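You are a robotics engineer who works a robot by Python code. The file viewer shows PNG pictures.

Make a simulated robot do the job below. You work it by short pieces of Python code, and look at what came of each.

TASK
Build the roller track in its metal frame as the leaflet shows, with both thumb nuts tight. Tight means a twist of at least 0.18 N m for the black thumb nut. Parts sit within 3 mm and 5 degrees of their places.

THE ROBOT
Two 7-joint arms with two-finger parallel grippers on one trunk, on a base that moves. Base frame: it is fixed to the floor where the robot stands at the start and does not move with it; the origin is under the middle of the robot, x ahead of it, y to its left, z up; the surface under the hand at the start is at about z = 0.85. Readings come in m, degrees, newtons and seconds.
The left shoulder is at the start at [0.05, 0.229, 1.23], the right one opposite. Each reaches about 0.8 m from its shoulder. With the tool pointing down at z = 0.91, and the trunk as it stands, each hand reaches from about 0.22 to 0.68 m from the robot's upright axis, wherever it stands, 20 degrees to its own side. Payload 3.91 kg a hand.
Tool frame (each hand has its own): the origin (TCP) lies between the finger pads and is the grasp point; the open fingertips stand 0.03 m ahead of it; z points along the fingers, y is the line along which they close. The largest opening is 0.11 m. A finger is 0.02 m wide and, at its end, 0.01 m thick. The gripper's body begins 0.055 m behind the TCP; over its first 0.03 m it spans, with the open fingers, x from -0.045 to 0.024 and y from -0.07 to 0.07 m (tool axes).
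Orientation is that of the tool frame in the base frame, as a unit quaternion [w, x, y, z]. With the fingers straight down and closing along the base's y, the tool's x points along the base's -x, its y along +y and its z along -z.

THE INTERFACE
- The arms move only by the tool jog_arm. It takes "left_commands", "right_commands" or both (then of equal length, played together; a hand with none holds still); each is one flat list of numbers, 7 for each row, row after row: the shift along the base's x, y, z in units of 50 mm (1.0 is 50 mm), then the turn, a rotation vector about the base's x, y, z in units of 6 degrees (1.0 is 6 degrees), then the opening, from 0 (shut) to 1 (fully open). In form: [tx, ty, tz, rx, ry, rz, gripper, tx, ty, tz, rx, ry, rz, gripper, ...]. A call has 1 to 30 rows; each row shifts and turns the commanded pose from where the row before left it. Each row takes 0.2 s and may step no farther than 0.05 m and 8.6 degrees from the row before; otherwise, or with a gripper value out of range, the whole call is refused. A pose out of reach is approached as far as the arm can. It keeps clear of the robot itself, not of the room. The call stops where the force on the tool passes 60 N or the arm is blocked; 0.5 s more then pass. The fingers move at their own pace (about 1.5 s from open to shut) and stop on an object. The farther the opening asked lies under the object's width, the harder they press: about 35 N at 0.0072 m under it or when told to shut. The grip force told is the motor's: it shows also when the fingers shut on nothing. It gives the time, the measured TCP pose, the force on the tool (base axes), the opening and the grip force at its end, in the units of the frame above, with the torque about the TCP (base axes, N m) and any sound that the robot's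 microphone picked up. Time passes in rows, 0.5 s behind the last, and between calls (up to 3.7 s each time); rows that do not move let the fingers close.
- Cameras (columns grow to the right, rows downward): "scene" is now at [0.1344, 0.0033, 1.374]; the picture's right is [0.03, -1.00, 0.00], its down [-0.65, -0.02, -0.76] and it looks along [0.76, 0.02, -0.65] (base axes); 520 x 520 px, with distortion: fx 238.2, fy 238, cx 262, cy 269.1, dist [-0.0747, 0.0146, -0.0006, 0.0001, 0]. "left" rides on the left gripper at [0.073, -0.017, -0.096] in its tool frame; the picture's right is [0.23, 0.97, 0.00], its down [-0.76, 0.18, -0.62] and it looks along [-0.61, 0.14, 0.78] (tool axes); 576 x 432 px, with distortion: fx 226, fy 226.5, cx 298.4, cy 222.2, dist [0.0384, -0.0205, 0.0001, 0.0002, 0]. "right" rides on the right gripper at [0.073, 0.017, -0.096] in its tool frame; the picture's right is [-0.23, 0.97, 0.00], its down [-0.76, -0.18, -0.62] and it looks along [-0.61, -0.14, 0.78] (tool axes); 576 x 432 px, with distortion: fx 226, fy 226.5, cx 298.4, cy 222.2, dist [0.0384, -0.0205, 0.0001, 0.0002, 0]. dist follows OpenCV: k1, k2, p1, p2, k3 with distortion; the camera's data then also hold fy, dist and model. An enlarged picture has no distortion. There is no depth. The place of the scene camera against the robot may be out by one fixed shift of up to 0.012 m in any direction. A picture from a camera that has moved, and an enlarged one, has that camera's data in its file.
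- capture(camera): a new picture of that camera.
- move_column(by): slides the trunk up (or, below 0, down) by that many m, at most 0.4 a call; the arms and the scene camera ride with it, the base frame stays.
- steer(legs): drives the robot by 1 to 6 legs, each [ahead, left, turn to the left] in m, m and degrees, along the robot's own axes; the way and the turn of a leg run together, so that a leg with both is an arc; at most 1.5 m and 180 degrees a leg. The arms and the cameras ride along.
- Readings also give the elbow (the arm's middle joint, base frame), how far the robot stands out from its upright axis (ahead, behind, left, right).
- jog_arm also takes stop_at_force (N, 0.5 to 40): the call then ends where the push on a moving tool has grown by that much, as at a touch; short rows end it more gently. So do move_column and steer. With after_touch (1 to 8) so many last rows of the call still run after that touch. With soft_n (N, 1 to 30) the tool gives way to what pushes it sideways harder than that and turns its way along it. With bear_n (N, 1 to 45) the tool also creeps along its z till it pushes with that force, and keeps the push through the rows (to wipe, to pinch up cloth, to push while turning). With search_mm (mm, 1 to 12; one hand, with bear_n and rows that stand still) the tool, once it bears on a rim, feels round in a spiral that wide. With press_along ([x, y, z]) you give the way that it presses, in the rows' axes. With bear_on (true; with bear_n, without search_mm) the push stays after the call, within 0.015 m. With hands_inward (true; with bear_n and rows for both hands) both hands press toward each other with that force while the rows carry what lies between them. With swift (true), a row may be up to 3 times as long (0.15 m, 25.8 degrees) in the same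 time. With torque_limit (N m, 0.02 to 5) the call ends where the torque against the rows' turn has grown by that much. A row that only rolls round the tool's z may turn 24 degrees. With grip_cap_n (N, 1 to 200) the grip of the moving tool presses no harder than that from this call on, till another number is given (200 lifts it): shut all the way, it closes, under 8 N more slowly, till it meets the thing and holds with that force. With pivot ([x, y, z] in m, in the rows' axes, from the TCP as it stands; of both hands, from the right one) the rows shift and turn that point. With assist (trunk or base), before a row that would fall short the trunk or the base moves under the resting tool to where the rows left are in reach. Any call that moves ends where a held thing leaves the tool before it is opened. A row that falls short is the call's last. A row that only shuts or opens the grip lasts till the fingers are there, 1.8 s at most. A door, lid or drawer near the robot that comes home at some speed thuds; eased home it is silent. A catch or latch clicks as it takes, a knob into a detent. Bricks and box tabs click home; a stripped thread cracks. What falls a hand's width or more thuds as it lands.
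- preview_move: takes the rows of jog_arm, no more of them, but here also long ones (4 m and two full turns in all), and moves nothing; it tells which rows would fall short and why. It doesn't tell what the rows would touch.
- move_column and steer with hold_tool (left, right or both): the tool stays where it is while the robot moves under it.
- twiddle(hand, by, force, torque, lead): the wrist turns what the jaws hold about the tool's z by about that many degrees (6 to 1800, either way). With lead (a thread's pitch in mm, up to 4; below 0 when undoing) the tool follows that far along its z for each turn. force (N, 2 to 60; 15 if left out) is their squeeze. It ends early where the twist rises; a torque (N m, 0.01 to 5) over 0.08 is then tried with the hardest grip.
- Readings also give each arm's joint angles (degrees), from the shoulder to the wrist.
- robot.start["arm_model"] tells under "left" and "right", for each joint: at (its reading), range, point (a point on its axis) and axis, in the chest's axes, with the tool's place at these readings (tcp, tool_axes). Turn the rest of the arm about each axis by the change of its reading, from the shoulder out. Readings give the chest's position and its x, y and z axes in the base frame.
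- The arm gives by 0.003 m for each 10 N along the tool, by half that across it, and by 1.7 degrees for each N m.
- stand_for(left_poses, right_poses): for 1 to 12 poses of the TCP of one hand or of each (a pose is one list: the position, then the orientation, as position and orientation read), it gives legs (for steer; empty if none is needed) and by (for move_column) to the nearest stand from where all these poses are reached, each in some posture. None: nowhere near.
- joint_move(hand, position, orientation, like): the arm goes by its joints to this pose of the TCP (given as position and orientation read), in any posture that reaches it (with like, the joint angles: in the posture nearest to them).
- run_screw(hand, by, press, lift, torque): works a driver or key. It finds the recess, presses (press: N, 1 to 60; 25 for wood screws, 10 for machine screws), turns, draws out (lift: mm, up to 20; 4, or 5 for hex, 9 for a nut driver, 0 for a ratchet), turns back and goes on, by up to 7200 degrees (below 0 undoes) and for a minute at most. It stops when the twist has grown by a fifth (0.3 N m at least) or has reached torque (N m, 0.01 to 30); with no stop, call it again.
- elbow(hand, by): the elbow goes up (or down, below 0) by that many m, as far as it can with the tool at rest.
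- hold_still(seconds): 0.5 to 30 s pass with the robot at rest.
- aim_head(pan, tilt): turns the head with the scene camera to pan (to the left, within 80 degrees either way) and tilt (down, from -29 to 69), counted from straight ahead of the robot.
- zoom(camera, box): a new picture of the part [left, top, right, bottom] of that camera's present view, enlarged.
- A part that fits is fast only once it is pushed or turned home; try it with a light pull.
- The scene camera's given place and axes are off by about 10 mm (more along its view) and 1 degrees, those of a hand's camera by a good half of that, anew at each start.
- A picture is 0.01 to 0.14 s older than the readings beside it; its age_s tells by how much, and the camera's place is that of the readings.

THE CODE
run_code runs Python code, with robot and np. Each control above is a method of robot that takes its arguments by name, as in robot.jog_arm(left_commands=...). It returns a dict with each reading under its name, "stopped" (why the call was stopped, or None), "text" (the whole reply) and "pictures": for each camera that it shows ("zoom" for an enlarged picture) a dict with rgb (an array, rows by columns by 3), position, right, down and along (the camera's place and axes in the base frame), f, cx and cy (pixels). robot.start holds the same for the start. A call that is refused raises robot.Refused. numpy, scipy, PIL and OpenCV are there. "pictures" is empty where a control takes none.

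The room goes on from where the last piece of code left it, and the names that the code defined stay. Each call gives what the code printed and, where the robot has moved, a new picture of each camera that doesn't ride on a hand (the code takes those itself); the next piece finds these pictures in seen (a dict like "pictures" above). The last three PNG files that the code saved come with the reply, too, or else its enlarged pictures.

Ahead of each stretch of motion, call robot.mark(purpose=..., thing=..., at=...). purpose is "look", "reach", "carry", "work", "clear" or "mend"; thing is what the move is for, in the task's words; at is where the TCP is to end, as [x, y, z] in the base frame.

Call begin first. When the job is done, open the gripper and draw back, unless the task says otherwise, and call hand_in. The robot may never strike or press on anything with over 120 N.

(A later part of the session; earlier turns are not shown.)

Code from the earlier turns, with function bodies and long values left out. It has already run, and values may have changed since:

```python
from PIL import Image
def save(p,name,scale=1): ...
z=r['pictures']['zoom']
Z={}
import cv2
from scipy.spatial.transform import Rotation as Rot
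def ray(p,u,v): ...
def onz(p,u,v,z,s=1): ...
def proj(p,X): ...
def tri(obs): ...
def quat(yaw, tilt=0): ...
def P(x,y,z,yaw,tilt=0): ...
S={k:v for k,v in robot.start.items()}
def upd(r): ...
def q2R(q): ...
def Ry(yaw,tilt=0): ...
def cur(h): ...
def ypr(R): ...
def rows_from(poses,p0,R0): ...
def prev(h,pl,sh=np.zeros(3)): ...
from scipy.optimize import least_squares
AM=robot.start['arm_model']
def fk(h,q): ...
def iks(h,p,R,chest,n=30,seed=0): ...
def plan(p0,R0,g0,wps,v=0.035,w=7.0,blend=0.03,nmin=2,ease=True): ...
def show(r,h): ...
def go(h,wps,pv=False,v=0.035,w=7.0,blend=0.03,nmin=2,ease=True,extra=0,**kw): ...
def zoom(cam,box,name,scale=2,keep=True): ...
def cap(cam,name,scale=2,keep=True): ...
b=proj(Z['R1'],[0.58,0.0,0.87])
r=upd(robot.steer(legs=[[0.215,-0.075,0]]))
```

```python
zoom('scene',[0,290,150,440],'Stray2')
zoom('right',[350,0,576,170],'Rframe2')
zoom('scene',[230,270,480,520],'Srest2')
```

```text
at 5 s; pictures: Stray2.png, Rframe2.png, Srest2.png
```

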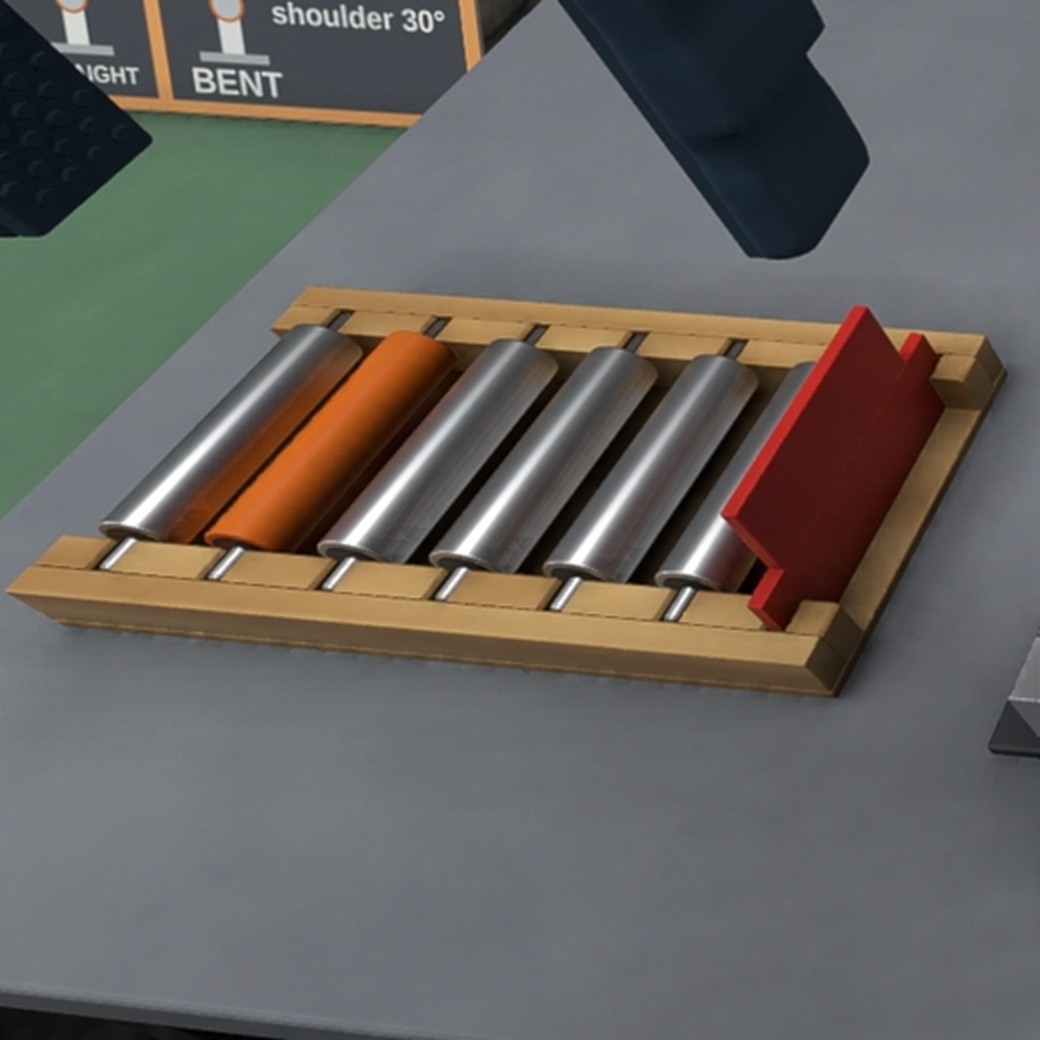

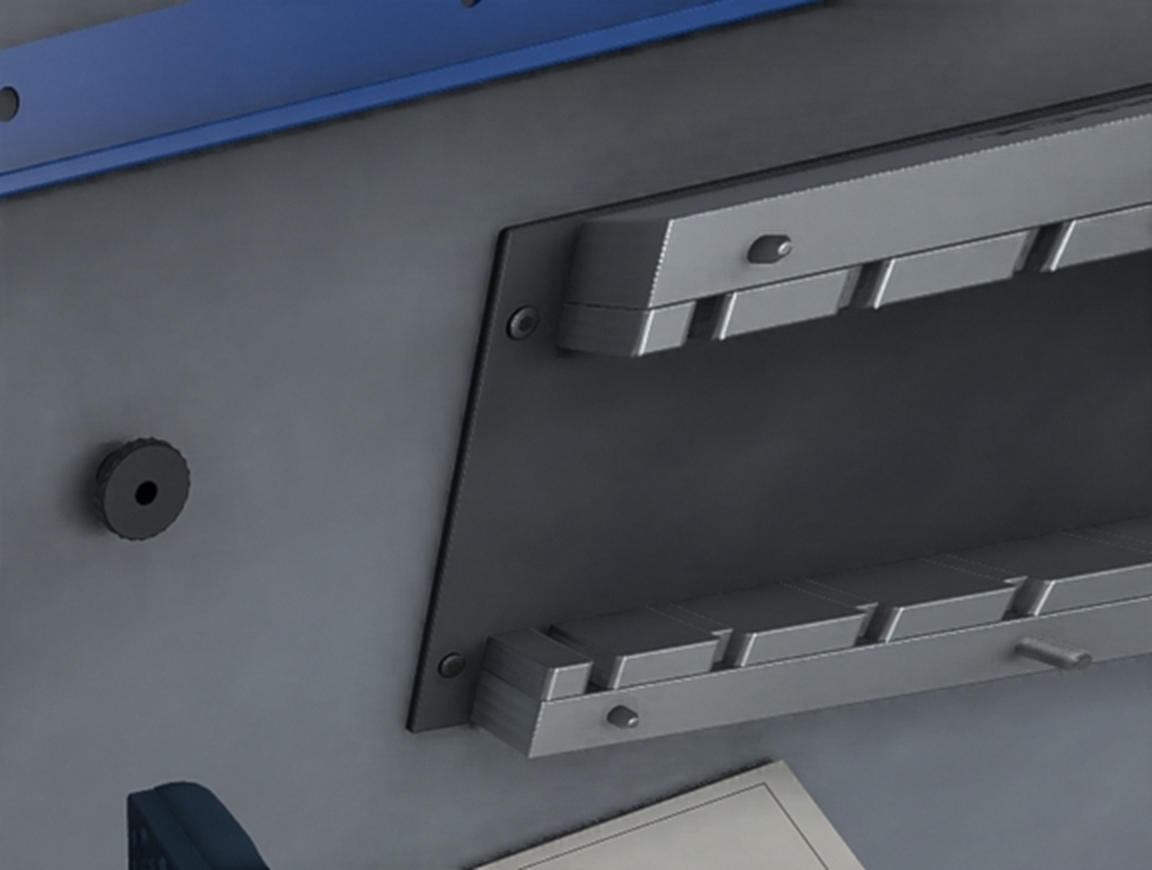

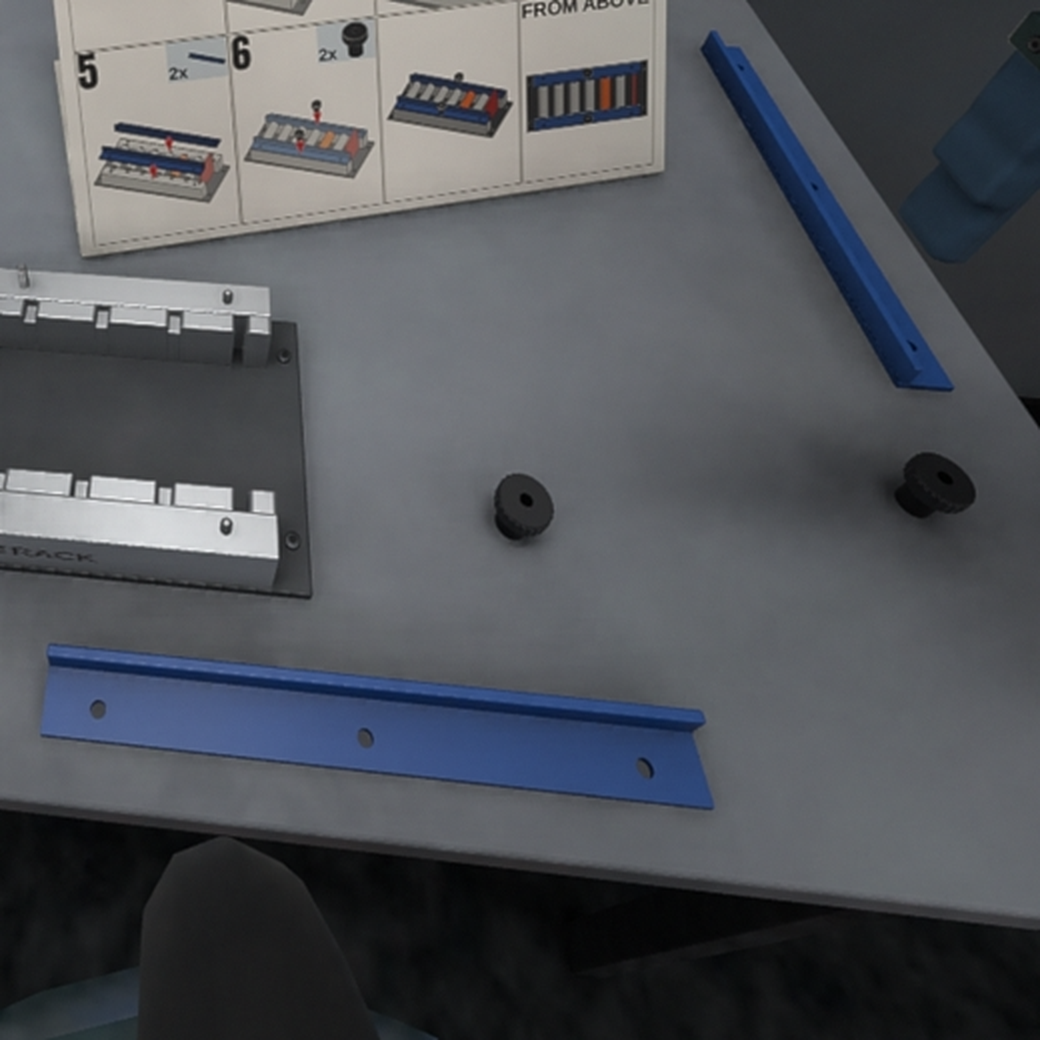

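```python
for n,c,s in [('frame0','scene',1.7),('tray0','scene',1.7),('rest0','scene',1.7),('Rframe0','right',2),('Rtray0','right',2),('Ltray0','left',2),('rail2','scene',2)]:
    Z[n]=dict(Z[n]); Z[n]['cam']=c; Z[n]['s']=s
Z['Lframe0']['s']=1
for n in ['Rframe0','Rtray0']: Z[n]['tcp']=(np.array(robot.start['right_position']),q2R(robot.start['right_orientation']))
Z['Ltray0']['tcp']=(np.array(robot.start['left_position']),q2R(robot.start['left_orientation']))
PAR=dict(z0=0.85,fx=0.59,fy=0.01,fyaw=-2,bw=0.07,bl=0.165,zb=0.003,wo=0.068,ws=0.047,wi=0.036,wl=0.145,zw=0.035,pa=0.056,pb=0.12,zp=0.045,zs=0.055,sa=0.045,sb=0.155,zsc=0.004,n0=0.12,pit=0.043,zn=0.028,
         tx=0.6,ty=0.36,tyaw=-2,to=0.057,tl=0.125,zt=0.022,ra=0.0,rb=-0.11,rw=0.036,rs=0.045,zr=0.07,zrs=0.04)
def loc(x,y,yaw,a,b,z):
    c,s=np.cos(np.radians(yaw)),np.sin(np.radians(yaw)); return np.array([x+c*a-s*b,y+s*a+c*b,z])
SG={'N':-1,'F':1,'L':1,'R':-1}
def pt(name,p):
    if name+'_x' in p: return np.array([p[name+'_x'],p[name+'_y'],p[name+'_z']])
    k,_,e=name.partition('.')
    fr=lambda a,b,z: loc(p['fx'],p['fy'],p['fyaw'],a,b,p['z0']+z)
    tr=lambda a,b,z: loc(p['tx'],p['ty'],p['tyaw'],a,b,p['z0']+z)
    sa=SG[e[0]]; sb=SG.get(e[1:2],0)
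    if k=='base': return fr(sa*p['bw'],sb*p['bl'],p['zb'])
    if k in('wo','ws','wi'): return fr(sa*p[k],sb*p['wl'],p['zw'])
    if k=='pin': return fr(sa*p['pa'],sb*p['pb'],p['zp'])
    if k=='stud': return fr(sa*p['pa'],0,p['zs'])
    if k=='scr': return fr(sa*p['sa'],sb*p['sb'],p['zsc'])
    if k=='notch': return fr(sa*p['wi'],p['n0']-(int(e[1])-1)*p['pit'],p['zn'])
    if k=='tt': return tr(sa*p['to'],sb*p['tl'],p['zt'])
    if k=='tb': return tr(sa*p['to'],sb*p['tl'],0)
    if k=='red': return tr(p['ra']+sa*p['rw'],p['rb'],p['zr'])
    if k=='reds': return tr(p['ra']+sa*p['rs'],p['rb'],p['zrs'])
    raise KeyError(name)
OBS={}
def add(img,txt):
    d=OBS.setdefault(img,{})
    for it in txt.replace('\n',';').split(';'):
        w=it.split()
        if w: d[w[0]]=(float(w[1]),float(w[2]))
add('Sframe2','''base.NL 53 645;base.NR 986 733;base.FR 964 335;wo.NL 73 600;wo.NR 938 681;wo.FL 232 235;wo.FR 924 283;ws.NL 98 541;ws.NR 935 617;ws.FL 216 273;ws.FR 925 324
wi.NL 110 512;wi.NR 934 583;wi.FL 207 297;wi.FR 926 348;pin.NL 147 560;pin.NR 862 625;pin.FL 275 247;pin.FR 864 289;stud.N 494 578;stud.F 563 252;scr.NR 959 653;scr.FR 946 382;scr.FL 207 326
notch.F1 267 310;notch.F2 368 317;notch.F3 471 325;notch.F4 575 333;notch.F5 680 341;notch.F6 785 349;r1hL 674 900;leafL 652 239''')
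add('Lframe2','''base.NR 114 153;base.NL 1045 464;base.FL 937 787;wo.NR 108 190;wo.NL 996 481;wo.FR 168 623;wo.FL 892 816;ws.NR 120 260;ws.NL 980 534;ws.FR 163 575;ws.FL 904 780
wi.NR 126 297;wi.NL 972 561;wi.FR 161 549;wi.FL 910 759;pin.NR 182 257;pin.NL 922 497;pin.FR 222 622;pin.FL 841 790;stud.N 563 391;stud.F 538 722;scr.NL 1005 520;scr.FL 933 741;scr.FR 181 526
notch.F1 853 735;notch.F2 753 707;notch.F3 651 679;notch.F4 545 649;notch.F6 321 586;r1hL 427 68;leafL 513 745''')
add('Rframe2','base.NR 505 229;base.FR 411 731;wo.NR 669 219;wo.FR 531 757;ws.NR 649 308;ws.FR 543 700;wi.NR 638 356;wi.FR 551 669;pin.NR 786 246;pin.FR 633 719;stud.F 1084 660;scr.NR 523 323;scr.FR 452 665;nut1 146 493;r1hR 5 104;leafL 779 761')
add('frame0','base.NL 56 547;base.NR 839 595;base.FL 136 310;base.FR 800 344;wo.NL 88 481;wo.NR 805 527;wo.FL 163 256;wo.FR 771 285;wi.NL 105 433;wi.NR 796 471;wi.FL 151 295;wi.FR 775 328;pin.NL 151 452;stud.N 442 453;pin.NR 741 489;pin.FL 209 257;stud.F 461 254;pin.FR 720 283;scr.FL 141 340;scr.FR 787 375;scr.NR 813 545;r1hL 596 694')
add('Rframe0','base.NR 179 316;base.NL 953 175;base.FR 257 570;wo.NR 215 353;wo.NL 944 225;wo.FR 290 609;wi.NR 231 413;wi.NL 931 297;wi.FR 278 565;pin.NL 882 269;stud.N 573 335;pin.NR 277 373;stud.F 586 573;pin.FR 333 595;scr.NR 209 361;scr.FR 262 535;r1hL 379 152;r1hM 96 207;leafL 523 585')
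add('Lframe0','base.NL 514 165;base.FL 481 302;base.NR 28 45;wo.NL 478 195;wo.FL 448 329;pin.NL 436 204;pin.FL 417 322;stud.F 253 297;scr.NL 496 190;scr.FL 474 283;r1hL 180 14')
add('Stray2','tt.NL 6 592;tt.NR 805 667;tt.FL 308 286;tt.FR 987 336;tb.NR 837 697;tb.FR 1008 375;tb.NL 62 625;red.N 728 516;red.F 861 307;reds.N 756 608;reds.F 918 334')
add('Ltray2','tt.NR 218 153;tt.NL 1109 442;tt.FR 55 533;tt.FL 842 749;tb.NR 206 121;tb.FR 48 493;tb.NL 1058 400;red.N 273 329;red.F 154 576;reds.N 268 227;reds.F 123 545')
add('Ltray0','tt.NR 263 218;tt.FR 190 446;tt.FL 832 584;tb.NR 270 176;red.N 286 373;red.F 233 517;scr.NL 76 163;scr.FL 33 355;base.NL 114 110')
add('Rtray0','tt.NR 320 290;tt.FR 214 672;tb.NR 267 258;tb.FR 170 630;red.N 487 440;red.F 393 694;reds.N 413 338;reds.F 305 663')
add('tray0','tt.NR 685 551;tt.FR 798 299;tb.NR 705 601;tb.FR 811 350;red.N 624 387;red.F 704 235')
add('Srest2','r1hL 98 709;r1hM 366 738;r1hR 645 768;nut1 527 499;nut2 945 478;r2hN 913 346;r2hM 815 186;r2hF 741 66;leafL 82 256;leafR 664 171')
add('rest0','r1hL 81 510;r1hM 290 523;r1hR 504 538;nut1 410 373;nut2 744 357;leafR 525 177')
add('rail2','r2hN 642 758;r2hM 450 491;r2hF 298 280;nut2 677 930')
add('R2','nut2 490 276;nut1 761 181;r2hN 482 365;r2hM 517 455;leafR 601 446;r1hR 703 14')
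add('L2','nut1 92 123;r1hM 209 8;leafR 22 332')
def free(n,X): PAR.update({n+'_x':X[0],n+'_y':X[1],n+'_z':X[2]})
for n in ['r1hL','r1hM','r1hR','nut1','nut2','r2hN','r2hM','r2hF','leafL','leafR']:
    free(n,tri([(Z[i],*d[n],Z[i]['s']) for i,d in OBS.items() if n in d])[0])
CAM={c:np.zeros(6) for c in('scene','left','right')}; GRP={}
def gkey(z): return (z['cam'],)+tuple(np.round(z['position'],4))+tuple(np.round(z['along'],3))
def corr(z,cam=None,grp=None):
    cam=CAM if cam is None else cam; grp=GRP if grp is None else grp
    A=np.array([z['right'],z['down'],z['along']]).T
    U,_,Vt=np.linalg.svd(A); A=U@Vt
    e=cam[z['cam']]; g=grp.get(gkey(z),np.zeros(6))
    pos=np.array(z['position'])+A@e[:3]; A=A@Rot.from_rotvec(e[3:]).as_matrix()
    Rg=Rot.from_rotvec(g[3:]).as_matrix(); c=z['tcp'][0] if 'tcp' in z else pos
    pos=c+Rg@(pos-c)+g[:3]; A=Rg@A
    o={k:z[k] for k in('f','fy','cx','cy','dist','s') if k in z}; o.update(position=pos,right=A[:,0],down=A[:,1],along=A[:,2]); return o
def pj(c,X): return (proj(c,X)+.5)*c['s']-.5
EXTRA=[]
def solve(verbose=True):
    global PAR,CAM,GRP
    keys=list(PAR); gk=sorted({gkey(Z[i]) for i in OBS})
    x0=np.r_[[PAR[k] for k in keys],np.concatenate([CAM[c] for c in CAM]),np.concatenate([GRP.get(g,np.zeros(6)) for g in gk])]
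    def un(x):
        p=dict(zip(keys,x)); n=len(keys); cam={c:x[n+6*i:n+6*i+6] for i,c in enumerate(CAM)}; n+=18
        return p,cam,{g:x[n+6*i:n+6*i+6] for i,g in enumerate(gk)}
    def f(x,lab=None):
        p,cam,grp=un(x); r=[]; cache={}
        for i,d in OBS.items():
            c=corr(Z[i],cam,grp); sg=0.9*Z[i]['s']
            for n,uv in d.items():
                if n.startswith('tool'):
                    X=toolpt(n,p,Z[i],grp)
                else:
                    if n not in cache: cache[n]=pt(n,p)
                    X=cache[n]
                e=(pj(c,X)-uv); r+=list(e/sg)
                if lab is not None: lab.append((i,n,e))
        for c in cam: r+=list(cam[c]/(np.r_[[0.01]*3,[0.017]*3]*(1 if c=='scene' else 0.5)))
        for g in grp: r+=list(grp[g]/np.r_[[0.0007]*3,[0.0018]*3])
        r.append((p['z0']-0.85)/0.005)
        for fn in EXTRA: r+=list(np.atleast_1d(fn(p)))
        return np.array(r)
    s=least_squares(f,x0,loss='soft_l1',f_scale=2.0,x_scale='jac',max_nfev=30)
    PAR,CAM,GRP=un(s.x); lab=[]; f(s.x,lab)
    sd=np.sqrt(np.diag(np.linalg.pinv(s.jac.T@s.jac)))
    if verbose:
        print('cost',s.cost,'n',len(lab),'rms',np.sqrt(np.mean([e@e/2 for _,_,e in lab])))
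        print(' '.join(f"{k}={PAR[k]:.4f}({sd[i]*(1 if 'yaw' in k else 1000):.1f})" for i,k in enumerate(keys)))
        for i,c in enumerate(CAM): print(c,np.round(CAM[c][:3]*1000,1),np.round(np.degrees(CAM[c][3:]),2),np.round(sd[len(keys)+6*i:len(keys)+6*i+3]*1000,1))
        for g in GRP: print(g[:4],np.round(GRP[g][:3]*1000,1),np.round(np.degrees(GRP[g][3:]),2))
        print([(i,n,np.round(e,1).tolist()) for i,n,e in lab if np.linalg.norm(e)>2.2*Z[i]['s']])
solve()
```

```text
cost 71.02052116619166 n 205 rms 0.939063169776813
z0=0.8482(3.4) fx=0.5937(4.0) fy=0.0145(3.5) fyaw=-2.3979(0.1) bw=0.0734(0.3) bl=0.1647(0.5) zb=0.0042(0.8) wo=0.0713(0.3) ws=0.0527(0.2) wi=0.0424(0.2) wl=0.1445(0.4) zw=0.0445(0.8) pa=0.0609(0.2) pb=0.1199(0.4) zp=0.0534(0.8) zs=0.0637(0.9) sa=0.0500(0.2) sb=0.1562(0.5) zsc=0.0071(0.8) n0=0.1198(0.5) pit=0.0420(0.2) zn=0.0379(1.0) tx=0.6097(4.1) ty=0.3853(3.7) tyaw=-2.3696(0.2) to=0.0617(0.2) tl=0.1453(0.5) zt=0.0264(0.4) ra=-0.0001(0.5) rb=-0.1287(0.7) rw=0.0385(0.2) rs=0.0513(0.3) zr=0.0788(0.8) zrs=0.0421(0.9) r1hL_x=0.4643(4.0) r1hL_y=-0.0448(3.5) r1hL_z=0.8533(3.5) r1hM_x=0.4590(4.0) r1hM_y=-0.1649(3.5) r1hM_z=0.8538(3.8) r1hR_x=0.4542(4.0) r1hR_y=-0.2851(3.5) r1hR_z=0.8527(3.6) nut1_x=0.5524(4.1) nut1_y=-0.2555(3.5) nut1_z=0.8791(3.5) nut2_x=0.5716(4.3) nut2_y=-0.4709(4.0) nut2_z=0.8788(3.9) r2hN_x=0.6587(4.8) r2hN_y=-0.5218(4.5) r2hN_z=0.8534(4.3) r2hM_x=0.7781(5.7) r2hM_y=-0.5268(4.9) r2hM_z=0.8539(4.8) r2hF_x=0.9044(9.6) r2hF_y=-0.5370(7.4) r2hF_z=0.8493(7.0) leafL_x=0.7035(4.1) leafL_y=-0.0162(3.6) leafL_z=0.8516(3.5) leafR_x=0.7884(5.0) leafR_y=-0.4275(4.2) leafR_z=0.8532(4.3)
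scene [ 0.6  3.8 13.7] [ 0.89 -0.86  0.09] [3.5 3.3 4.1]
left [-0.7  0.1  4.1] [-0.14  0.47 -1.34] [3.5 3.3 3.9]
right [ -0.7   1.5 -14. ] [-0.35 -0.44 -0.14] [3.5 3.4 4. ]
('left', np.float64(0.2073), np.float64(0.1975), np.float64(1.3132)) [-0.2  0.2 -0.2] [0.02 0.02 0.03]
('left', np.float64(0.2074), np.float64(0.1976), np.float64(1.3132)) [-0.2 -0.   0.2] [ 0.   -0.01 -0.03]
('left', np.float64(0.4236), np.float64(0.1238), np.float64(1.314)) [ 0.4 -0.2 -0.1] [-0.03 -0.02  0.04]
('right', np.float64(0.3416), np.float64(-0.0272), np.float64(1.2798)) [ 0.4 -0.4  0.4] [-0.01 -0.04 -0.05]
('right', np.float64(0.4761), np.float64(-0.3565), np.float64(1.2452)) [-0.5  0.4 -0.3] [-0.01  0.03  0.04]
('scene', np.float64(0.1344), np.float64(0.0033), np.float64(1.374)) [-0.3 -0.   0. ] [ 0.   -0.01  0.02]
('scene', np.float64(0.3518), np.float64(-0.0709), np.float64(1.3755)) [ 0.3  0.  -0.1] [ 0.01 -0.   -0.02]
[('frame0', 'wo.NL', [0.5, 3.7])]
at 5 s; pictures: none, as the robot has not moved
```

```python
a=zoom('left',[145,120,245,195],'Lf1',keep=False); b=zoom('left',[350,175,450,250],'Lf2',keep=False)
c=zoom('right',[165,175,265,250],'Rf1',keep=False); d=zoom('right',[345,140,445,215],'Rf2',keep=False)
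def gam(im,g=0.55): return (255*(np.asarray(im,float)/255)**g).astype(np.uint8)
Image.fromarray(gam(np.vstack([np.hstack([a['rgb'],b['rgb']]),np.hstack([c['rgb'],d['rgb']])]))).save('fingers.png')
for n in['Lf1','Lf2','Rf1','Rf2']:
    Z[n]['s']=1; p,R=Z[n]['tcp']; cz=corr(Z[n])
    print(n,[(x,y,np.round(pj(cz,p+R.apply([x,y,0.03]))).tolist()) for x in(0.01,-0.01) for y in((-0.055,) if n[-1]=='1' else (0.055,))])
Z['z1']=dict(z); Z['z1'].update(cam='scene',s=2); Image.fromarray(gam(z['rgb'])).resize((1040,1040),Image.LANCZOS).save('z1.png')
save(Z['R2'],'tmp.png',2)
```

```text
Lf1 [(0.01, -0.055, [374.0, 184.0]), (-0.01, -0.055, [371.0, 365.0])]
Lf2 [(0.01, 0.055, [241.0, 120.0]), (-0.01, 0.055, [155.0, 261.0])]
Rf1 [(0.01, -0.055, [326.0, 98.0]), (-0.01, -0.055, [392.0, 226.0])]
Rf2 [(0.01, 0.055, [214.0, 104.0]), (-0.01, 0.055, [215.0, 261.0])]
at 5 s; pictures: fingers.png, z1.png, tmp.png
```

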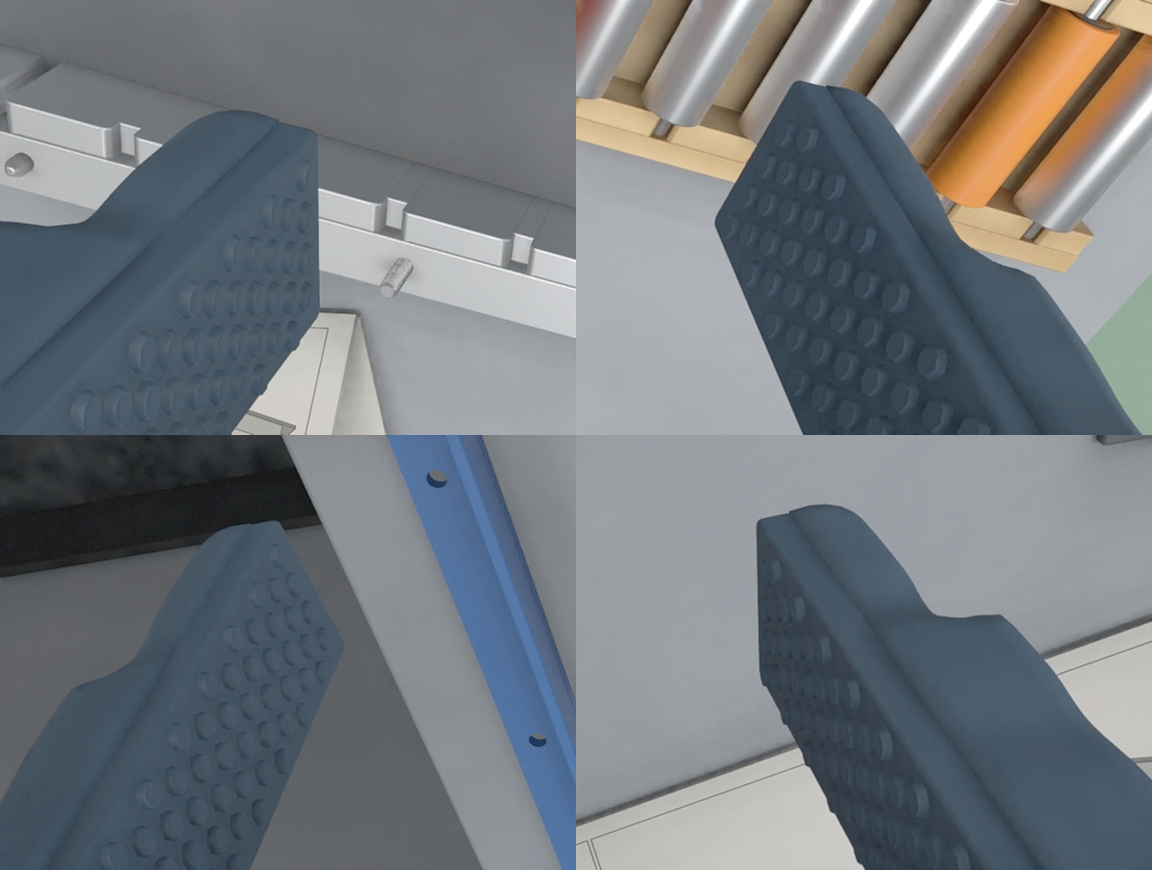

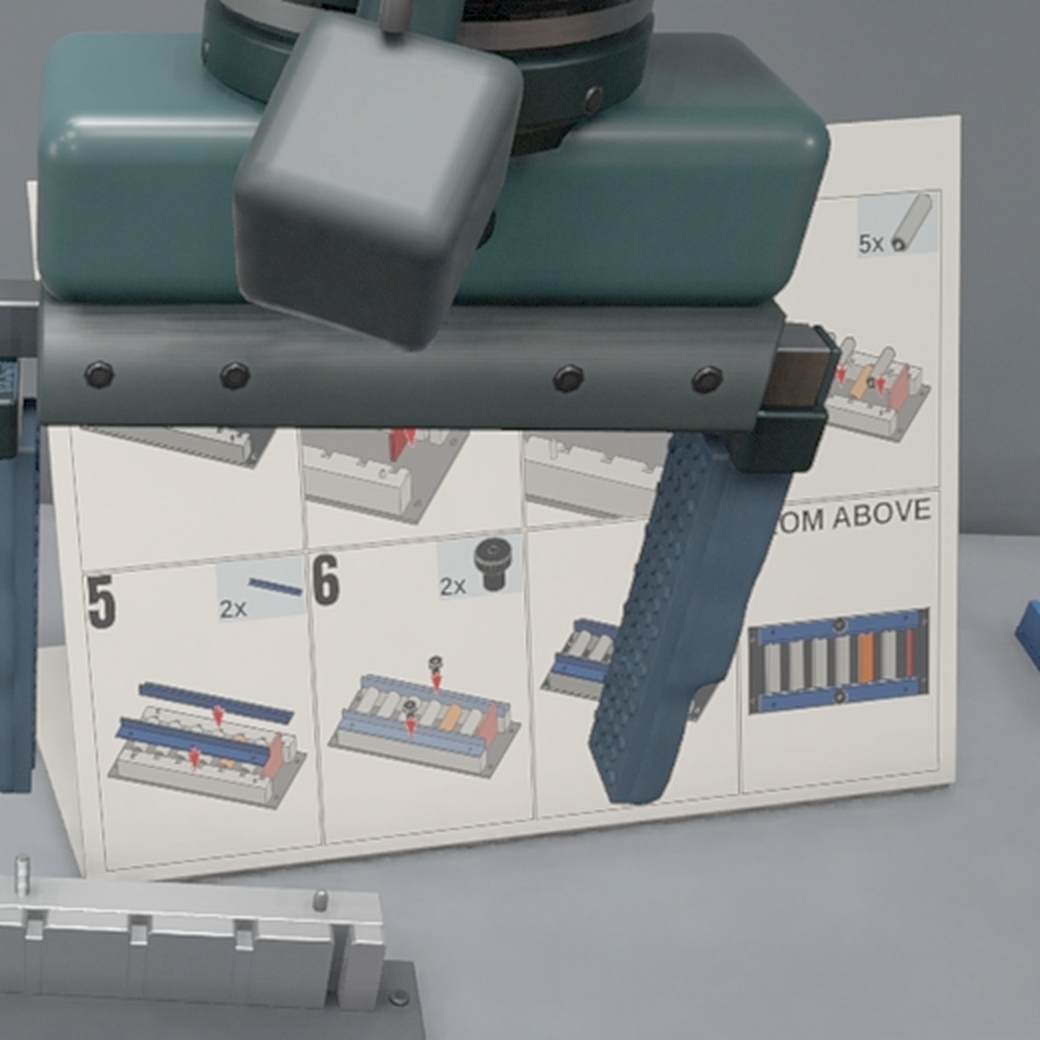

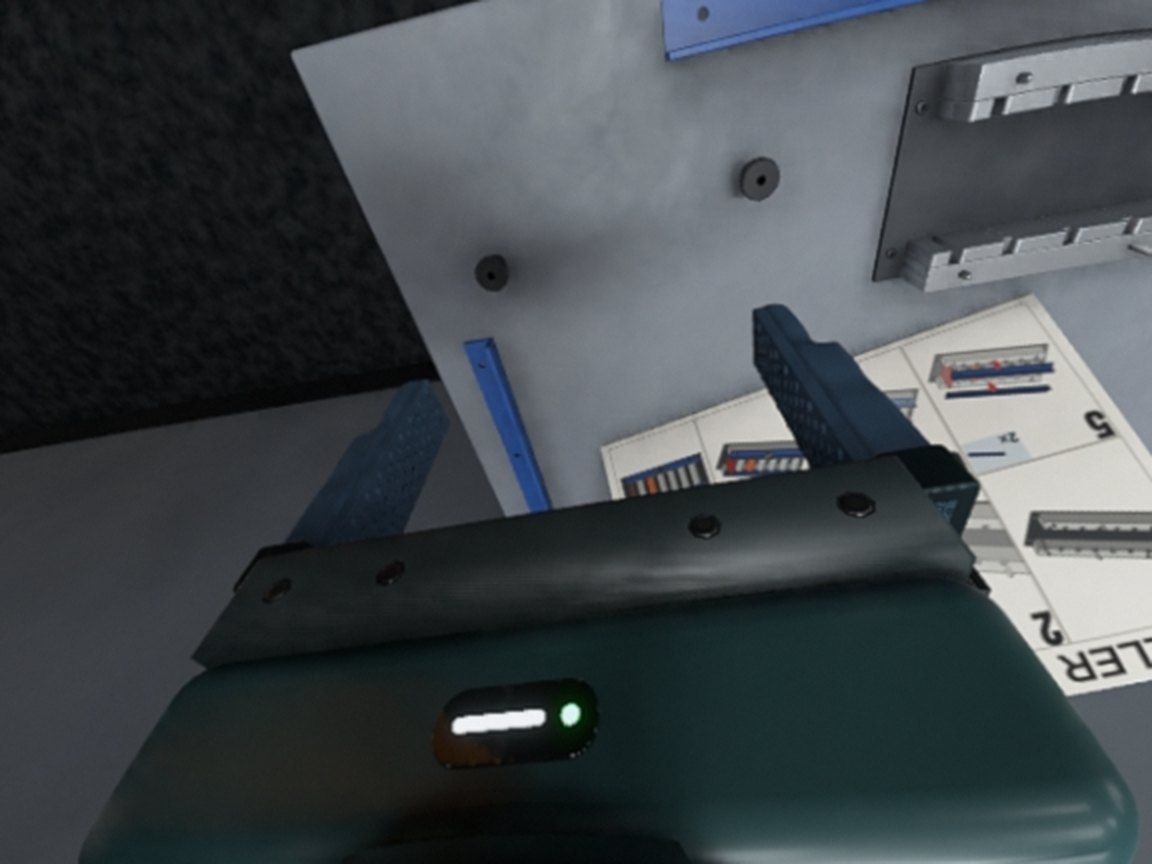

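```python
for n,zz in Z.items():
    if 'tcp' in zz and n in('Rframe0','Ltray0','R1','L1','R2','L2'):
        p,R=zz['tcp']; print(n,R.inv().apply(zz['position']-p),R.inv().apply(zz['right']),R.inv().apply(zz['along']))
Z['z1']['tool']=(np.array(robot.start['right_position']),q2R(robot.start['right_orientation'])); Z['z1']['w']=0.11
Z['z1']['toolg']=gkey(Z['Rframe0'])
PAR.update(tipx=0.0095,tipz=0.03,tipy=0.0,gx=0.024,gz=-0.07,gy1=0.025,gy2=0.046)
def toolpt(n,p,zz,grp):
    w=n.split('.'); sy=1 if w[2][0]=='+' else -1
    if w[1]=='tip': L=[p['tipx']*(1 if w[2][1]=='+' else -1),sy*(zz['w']/2+p['tipy']),p['tipz']]
    else: L=[p['gx'],sy*p['gy'+w[2][1]],p['gz']]
    t,R=zz['tool'] if 'tool' in zz else zz['tcp']
    g=grp.get(zz.get('toolg',gkey(zz)),np.zeros(6))
    return t+Rot.from_rotvec(g[3:]).apply(R.apply(L))+g[:3]
EXTRA[:]=[lambda p:[(p['tipz']-0.03)/0.0005,p['tipy']/0.0005]]
add('Lf1','tool.tip.-+ 317 130;tool.tip.-- 320 311'); add('Lf2','tool.tip.++ 222 80;tool.tip.+- 138 223')
add('Rf1','tool.tip.-+ 278 85;tool.tip.-- 344 212'); add('Rf2','tool.tip.++ 181 85;tool.tip.+- 184 247')
add('z1','tool.tip.-+ 611 801;tool.tip.-- 589 743;tool.tip.++ 31 791;tool.s.+2 99 374;tool.s.+1 234 375;tool.s.-1 568 378;tool.s.-2 707 379')
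add('R2','tool.s.-2 276 590;tool.s.-1 390 573;tool.s.+1 705 526;tool.s.+2 856 504')
add('L2','tool.s.-2 161 525;tool.s.-1 392 560;tool.s.+1 836 630;tool.s.+2 987 653')
solve()
```

```text
Rframe0 [ 0.0724  0.0185 -0.0957] [-0.2261  0.9741 -0.0003] [-0.6071 -0.1407  0.7821]
Ltray0 [ 0.0717 -0.0183 -0.0954] [0.2279 0.9737 0.0012] [-0.608   0.1414  0.7813]
R1 [ 0.0738  0.0154 -0.0956] [-0.2272  0.9739 -0.0006] [-0.6078 -0.1413  0.7814]
L1 [ 0.0716 -0.0182 -0.0955] [0.228  0.9737 0.0015] [-0.6079  0.1412  0.7815]
R2 [ 0.0713  0.0166 -0.0965] [-0.2281  0.9736 -0.0013] [-0.6073 -0.1412  0.7818]
L2 [ 0.0721 -0.019  -0.0948] [ 0.2277  0.9738 -0.0008] [-0.6067  0.1425  0.782 ]
cost 98.81858375709986 n 228 rms 0.996420701022179
z0=0.8497(1.3) fx=0.5971(0.9) fy=0.0189(0.5) fyaw=-2.3320(0.1) bw=0.0733(0.2) bl=0.1645(0.3) zb=0.0043(0.8) wo=0.0712(0.2) ws=0.0526(0.2) wi=0.0423(0.2) wl=0.1443(0.3) zw=0.0444(0.8) pa=0.0608(0.2) pb=0.1198(0.3) zp=0.0533(0.8) zs=0.0637(0.9) sa=0.0499(0.2) sb=0.1560(0.3) zsc=0.0071(0.8) n0=0.1196(0.5) pit=0.0420(0.2) zn=0.0379(1.0) tx=0.6126(1.1) ty=0.3892(1.1) tyaw=-2.2913(0.1) to=0.0616(0.2) tl=0.1450(0.4) zt=0.0264(0.4) ra=-0.0000(0.5) rb=-0.1284(0.6) rw=0.0384(0.2) rs=0.0513(0.3) zr=0.0786(0.8) zrs=0.0419(0.9) r1hL_x=0.4679(0.8) r1hL_y=-0.0405(0.6) r1hL_z=0.8550(1.4) r1hM_x=0.4628(1.0) r1hM_y=-0.1603(0.9) r1hM_z=0.8556(2.1) r1hR_x=0.4582(0.9) r1hR_y=-0.2805(0.8) r1hR_z=0.8546(1.6) nut1_x=0.5560(0.9) nut1_y=-0.2507(0.7) nut1_z=0.8809(1.5) nut2_x=0.5753(1.6) nut2_y=-0.4654(1.8) nut2_z=0.8809(2.2) r2hN_x=0.6623(2.4) r2hN_y=-0.5161(2.6) r2hN_z=0.8552(2.9) r2hM_x=0.7818(3.8) r2hM_y=-0.5213(3.3) r2hM_z=0.8551(3.6) r2hF_x=0.9079(8.4) r2hF_y=-0.5313(6.3) r2hF_z=0.8502(6.2) leafL_x=0.7067(1.3) leafL_y=-0.0116(0.7) leafL_z=0.8534(1.5) leafR_x=0.7917(2.8) leafR_y=-0.4220(2.3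) leafR_z=0.8548(3.0) tipx=0.0098(0.1) tipz=0.0300(0.5) tipy=0.0008(0.2) gx=0.0234(0.3) gz=-0.0640(0.7) gy1=0.0253(0.2) gy2=0.0460(0.3)
scene [-3.1 -0.9 16.4] [ 0.76 -0.93  0.05] [0.8 1.1 1.1]
left [2.9 4.7 6.3] [-0.14  0.42 -1.44] [0.2 0.4 0.7]
right [  4.    2.3 -13. ] [-0.47 -0.3  -0.2 ] [0.2 0.5 0.8]
('left', np.float64(0.2073), np.float64(0.1975), np.float64(1.3132)) [-0.4  0.2 -0.3] [0.03 0.05 0.02]
('left', np.float64(0.2074), np.float64(0.1976), np.float64(1.3132)) [-0.4 -0.1 -0. ] [ 0.03  0.03 -0.04]
('left', np.float64(0.4236), np.float64(0.1238), np.float64(1.314)) [ 0.1 -0.3 -0.2] [0.03 0.03 0.05]
('right', np.float64(0.3416), np.float64(-0.0272), np.float64(1.2798)) [ 0.5 -0.3  0.5] [-0.07 -0.15 -0.14]
('right', np.float64(0.4761), np.float64(-0.3565), np.float64(1.2452)) [0.2 0.5 0.1] [ 0.03  0.   -0.05]
('scene', np.float64(0.1344), np.float64(0.0033), np.float64(1.374)) [-0.2 -0.4  0.4] [ 0.01 -0.    0.04]
('scene', np.float64(0.3518), np.float64(-0.0709), np.float64(1.3755)) [ 0.2  0.4 -0.5] [-0.   -0.01 -0.03]
[('frame0', 'wo.NL', [0.5, 4.1]), ('Lframe0', 'wo.NL', [-1.6, -1.6]), ('Lf1', 'tool.tip.--', [-0.9, 2.5]), ('Rf2', 'tool.tip.+-', [0.0, -5.3])]
at 5 s; pictures: none, as the robot has not moved
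```

```python
def mount(h):
    s=1 if h=='right' else -1
    r=np.array([-s*0.2272,0.9738,0]); r/=np.linalg.norm(r); a=np.array([-0.6075,-s*0.1415,0.7817]); a-=r*(a@r); a/=np.linalg.norm(a)
    return np.array([0.0727,s*0.017,-0.096]),Rot.from_matrix(np.array([r,np.cross(a,r),a]).T)
def nomtool(z):
    if 'nt' not in z:
        m,Rm=mount(z['cam']); Rc=Rot.from_matrix(np.array([z['right'],z['down'],z['along']]).T)
        R1=Rc*Rm.inv(); R=Rot.concatenate([R1,z['tcp'][1]]).mean()
        z['pc']=np.array(z['position'])-R.apply(m)
        z['nt']=((z['pc']+z['tcp'][0])/2,R)
    return z['nt']
def truetool(z,grp=None):
    g=(GRP if grp is None else grp).get(gkey(z),np.zeros(6)); t,R=nomtool(z)
    return t+g[:3],Rot.from_rotvec(g[3:])*R
def corr(z,cam=None,grp=None,tool=None):
    cam=CAM if cam is None else cam; grp=GRP if grp is None else grp
    e=cam[z['cam']]
    if z['cam']=='scene':
        g=grp.get(gkey(z),np.zeros(6)); Rc=Rot.from_rotvec(g[3:])*Rot.from_matrix(np.array([z['right'],z['down'],z['along']]).T); pos=np.array(z['position'])+g[:3]
    else:
        t,R=truetool(z,grp) if tool is None else tool; m,Rm=mount(z['cam']); Rc=R*Rm; pos=t+R.apply(m)
    pos=pos+Rc.apply(e[:3]); A=(Rc*Rot.from_rotvec(e[3:])).as_matrix()
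    o={k:z[k] for k in('f','fy','cx','cy','dist','s') if k in z}; o.update(position=pos,right=A[:,0],down=A[:,1],along=A[:,2]); return o
Z['z1']['toolimg']='Rframe0'
def toolpt(n,p,zz,grp):
    w=n.split('.'); sy=1 if w[2][0]=='+' else -1
    if w[1]=='tip': L=[p['tipx']*(1 if w[2][1]=='+' else -1),sy*(zz['w']/2+p['tipy']),p['tipz']]
    else: L=[p['gx'],sy*p['gy'+w[2][1]],p['gz']]
    t,R=truetool(Z[zz['toolimg']] if 'toolimg' in zz else zz,grp)
    return t+R.apply(L)
solve()
ch=np.array(S['chest position'])
top=(pt('red.N',PAR)+pt('red.F',PAR))/2; print(top)
o=iks('left',[top[0],top[1],1.01],Ry(177.7),ch,n=40)
for mg,q,e in o: print('   ',round(mg),np.round(q),np.round(e,2))
```

```text
cost 91.55100876119587 n 228 rms 0.9701739627746084
z0=0.8499(1.3) fx=0.5971(0.9) fy=0.0184(0.5) fyaw=-2.3247(0.1) bw=0.0732(0.2) bl=0.1643(0.3) zb=0.0042(0.8) wo=0.0711(0.2) ws=0.0525(0.2) wi=0.0422(0.2) wl=0.1441(0.3) zw=0.0443(0.8) pa=0.0607(0.2) pb=0.1196(0.3) zp=0.0532(0.8) zs=0.0636(0.8) sa=0.0499(0.2) sb=0.1558(0.3) zsc=0.0070(0.8) n0=0.1194(0.5) pit=0.0419(0.2) zn=0.0378(1.0) tx=0.6126(1.1) ty=0.3881(1.1) tyaw=-2.2987(0.1) to=0.0615(0.2) tl=0.1447(0.4) zt=0.0263(0.4) ra=-0.0001(0.5) rb=-0.1282(0.6) rw=0.0384(0.2) rs=0.0512(0.3) zr=0.0785(0.8) zrs=0.0420(0.9) r1hL_x=0.4681(0.8) r1hL_y=-0.0408(0.6) r1hL_z=0.8550(1.4) r1hM_x=0.4630(1.0) r1hM_y=-0.1606(0.9) r1hM_z=0.8556(2.1) r1hR_x=0.4584(0.9) r1hR_y=-0.2806(0.8) r1hR_z=0.8544(1.5) nut1_x=0.5562(0.9) nut1_y=-0.2509(0.7) nut1_z=0.8807(1.5) nut2_x=0.5755(1.5) nut2_y=-0.4655(1.8) nut2_z=0.8809(2.2) r2hN_x=0.6621(2.4) r2hN_y=-0.5160(2.6) r2hN_z=0.8556(2.9) r2hM_x=0.7809(3.7) r2hM_y=-0.5208(3.3) r2hM_z=0.8561(3.5) r2hF_x=0.9073(8.4) r2hF_y=-0.5312(6.3) r2hF_z=0.8510(6.2) leafL_x=0.7064(1.2) leafL_y=-0.0120(0.7) leafL_z=0.8535(1.5) leafR_x=0.7915(2.8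) leafR_y=-0.4220(2.2) leafR_z=0.8550(2.9) tipx=0.0097(0.1) tipz=0.0300(0.5) tipy=0.0007(0.2) gx=0.0234(0.3) gz=-0.0638(0.7) gy1=0.0252(0.2) gy2=0.0459(0.3)
scene [-3.5 -0.3 17.3] [ 0.79 -0.87  0.03] [0.8 1.  1.1]
left [0.9 3.8 7.6] [-0.17  0.45 -1.45] [0.2 0.4 0.7]
right [  3.8   3.8 -12.1] [-0.37 -0.22 -0.16] [0.2 0.5 0.8]
('left', np.float64(0.2073), np.float64(0.1975), np.float64(1.3132)) [-0.1  0.2 -0.1] [0.02 0.   0.02]
('left', np.float64(0.2074), np.float64(0.1976), np.float64(1.3132)) [-0.1 -0.   0.3] [ 0.   -0.03 -0.02]
('left', np.float64(0.4236), np.float64(0.1238), np.float64(1.314)) [-0.1 -0.  -0. ] [0.03 0.05 0.04]
('right', np.float64(0.3416), np.float64(-0.0272), np.float64(1.2798)) [ 0.3 -0.6  0. ] [-0.04 -0.06 -0.05]
('right', np.float64(0.4761), np.float64(-0.3565), np.float64(1.2452)) [ 0.   0.4 -0.1] [-0.01  0.01 -0.05]
('scene', np.float64(0.1344), np.float64(0.0033), np.float64(1.374)) [-0.  -0.   0.1] [-0.01 -0.01  0.02]
('scene', np.float64(0.3518), np.float64(-0.0709), np.float64(1.3755)) [ 0.1  0.1 -0.2] [ 0.01  0.01 -0.01]
[('frame0', 'wo.NL', [0.7, 4.0]), ('Lf1', 'tool.tip.--', [-0.8, 2.3]), ('Rf2', 'tool.tip.+-', [-0.0, -4.3])]
[0.6074 0.26   0.9284]
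    27 [  76.   74.  -81.  116.   85.  -88. -140.] [0.37 0.45 1.21]
    19 [ -38.  128.   16.  116.  108.  -54. -144.] [0.4  0.4  1.37]
    16 [  48.   69.  -47.  116.   79.  -99. -142.] [0.37 0.44 1.16]
    16 [-37. 131.  13. 116. -69.  51.  34.] [0.41 0.39 1.38]
    13 [-36. 134.  10. 116. -67.  48.  33.] [0.41 0.38 1.4 ]
    13 [  42.   66.  -39.  116. -103.  102.   38.] [0.37 0.43 1.14]
    13 [-36. 134.  10. 116. -66.  47.  32.] [0.41 0.37 1.4 ]
    11 [-35. 136.   8. 116. -64.  46.  31.] [0.41 0.37 1.4 ]
    2 [ 130.   65. -145.  116.  -83.   68.   39.] [0.39 0.43 1.31]
    1 [131. -16. 146. 116.  59.  41. -67.] [0.5  0.08 1.42]
    1 [  29.   56.  -20.  116. -112.  114.   33.] [0.37 0.41 1.08]
    0 [ 126.  -23.  139.  116. -112.  -50.  107.] [0.51 0.05 1.39]
    0 [132. -15. 147. 116.  58.  41. -67.] [0.5  0.08 1.42]
    0 [ 125.  -23.  138.  116. -111.  -50.  107.] [0.51 0.05 1.39]
    0 [132. -15. 147. 116.  58.  41. -67.] [0.5  0.08 1.42]
at 5 s; pictures: none, as the robot has not moved
```

```python
def ik_near(h,p,R,q0,chest):
    lim=np.array(AM[h]['range']); tp=np.array(p)-chest; Rm=R.as_matrix(); q0=np.array(q0,float)
    def f(q):
        a,b,_=fk(h,q); return np.r_[(a-tp)*100,10*Rot.from_matrix(b@Rm.T).as_rotvec(),(q-q0)*1e-3]
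    return least_squares(f,np.clip(q0,lim[:,0]+.1,lim[:,1]-.1),bounds=(lim[:,0],lim[:,1])).x
def R2q(R): x,y,z_,w=R.as_quat(); return [float(w),float(x),float(y),float(z_)]
tp=[0.6074,0.260,1.00]
q1=ik_near('left',tp,Ry(177.7),[60,71,-64,116,-100,92,40],ch); print(q1)
q0=np.array(S['left_joint angles'])
for t in np.linspace(0,1,9):
    a,b,pts=fk('left',q0+(q1-q0)*t); print(np.round(a+ch,3),np.round(b[:,2],2),np.round(pts[3]+ch,2))
```

```text
[ 60.1524  72.0521 -63.5384 115.71   -98.8899  91.8823  39.1335]
[0.496 0.141 1.218] [ 0.  0. -1.] [0.33 0.39 1.42]
[0.519 0.193 1.215] [ 0.07 -0.03 -1.  ] [0.3  0.41 1.4 ]
[0.532 0.241 1.201] [ 0.1  -0.06 -0.99] [0.28 0.44 1.36]
[0.541 0.277 1.175] [ 0.12 -0.09 -0.99] [0.26 0.45 1.33]
[0.55  0.299 1.14 ] [ 0.11 -0.11 -0.99] [0.27 0.46 1.29]
[0.561 0.305 1.101] [ 0.09 -0.13 -0.99] [0.28 0.46 1.25]
[0.575 0.298 1.062] [ 0.05 -0.12 -0.99] [0.3  0.46 1.22]
[0.591 0.281 1.028] [ 0.02 -0.08 -1.  ] [0.33 0.46 1.19]
[0.607 0.26  1.   ] [ 0.  0. -1.] [0.37 0.44 1.18]
at 5 s; pictures: none, as the robot has not moved
```

```python
robot.mark(purpose="reach",thing="red plate",at=[0.607,0.260,0.931])
r=upd(robot.joint_move(hand='left',position=tp,orientation=R2q(Ry(177.7)),like=[float(x) for x in q1])); show(r,'left'); print(S['chest position'])
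cap('left','L3')
def zoomat(cam,pts,name,margin=10,**kw):
    full=dict(robot.capture(camera=cam)['pictures'][cam]); full.update(cam=cam,s=1)
    if cam!='scene': full['tcp']=cur(cam)
    c=corr(full); uv=np.array([pj(c,X) for X in pts]); H,W=full['rgb'].shape[:2]
    lo,hi=uv.min(0)-margin,uv.max(0)+margin; m=(lo+hi)/2; w=min(W,max(hi[0]-lo[0],(hi[1]-lo[1])*W/H,W/6)); h=w*H/W
    x0=np.clip(m[0]-w/2,0,W-w); y0=np.clip(m[1]-h/2,0,H-h)
    return zoom(cam,[x0,y0,x0+w,y0+h],name,**kw)
def overlay(name,names=(),pts=(),lines=(),g=0.8,out=None,tool=None):
    zz=Z[name]; s=zz['s']; im=cv2.resize(gam(zz['rgb'],g),None,fx=s,fy=s,interpolation=cv2.INTER_LANCZOS4); c=corr(zz,tool=tool); H,W=im.shape[:2]
    for n in names:
        u,v=pj(c,pt(n,PAR))
        if 0<=u<W and 0<=v<H: cv2.circle(im,(int(u*16),int(v*16)),7*16,(0,255,0),1,cv2.LINE_AA,4); print(n,round(u),round(v),end='; ')
    for X in pts:
        u,v=pj(c,X); cv2.circle(im,(int(u*16),int(v*16)),2*16,(255,0,255),-1,cv2.LINE_AA,4)
    for A,B in lines:
        a=pj(c,A)*16;b=pj(c,B)*16; cv2.line(im,(int(a[0]),int(a[1])),(int(b[0]),int(b[1])),(0,255,255),1,cv2.LINE_AA,4)
    print(); Image.fromarray(im).save((out or name)+'.png')
TN=[k+'.'+e for k in('tt','tb') for e in('NL','NR','FL','FR')]+['red.N','red.F','reds.N','reds.F']
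FN=[k+'.'+e for k in('base','wo','ws','wi','pin','scr') for e in('NL','NR','FL','FR')]+['stud.N','stud.F']+['notch.%s%d'%(a,i) for a in 'NF' for i in range(1,7)]
zoomat('left',[pt(n,PAR) for n in('tt.NR','tt.FR','red.N','red.F','tb.FR','tb.NR')],'L3a',margin=15); overlay('L3a',TN)
overlay('L3',TN+FN)
```

```text
left t 8.3 p [0.6082 0.2598 0.9995] ypr [177.59  -0.11   0.12] F [-0.3, 0.2, 0.1] T [0.01, 0.0, 0.01] w 0.1102 gf 0.0 q [58.9, 71.4, -62.0, 115.5, -99.1, 92.6, 38.9] stopped None
[0.2175, -0.0749, 1.2312]
tt.NR 508 759; tt.FR 707 93; tb.NR 509 701; tb.FR 687 82; red.N 444 787; red.F 572 297; reds.N 440 740; reds.F 588 150; 
tt.NR 597 386; tt.FL 92 75; tt.FR 677 117; tb.NL 38 232; tb.NR 597 363; tb.FR 669 112; red.N 571 397; red.F 622 200; reds.N 570 378; reds.F 629 140; base.NL 686 405; base.NR 1112 500; base.FL 815 125; wo.NL 732 449; wo.NR 1142 537; wo.FL 901 158; ws.NL 747 423; ws.FL 870 212; wi.NL 756 408; wi.FL 854 240; pin.NL 786 454; pin.NR 1141 531; pin.FL 952 212; scr.NL 715 379; scr.NR 1137 478; scr.FL 806 193; stud.N 990 509; notch.N1 795 411; notch.N2 864 427; notch.N3 931 442; notch.N4 994 456; notch.N5 1054 470; notch.N6 1110 484; notch.F1 899 251; notch.F2 983 276; notch.F3 1061 299; notch.F4 1133 322;
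at 8 s; pictures: scene, L3a.png, L3.png
```

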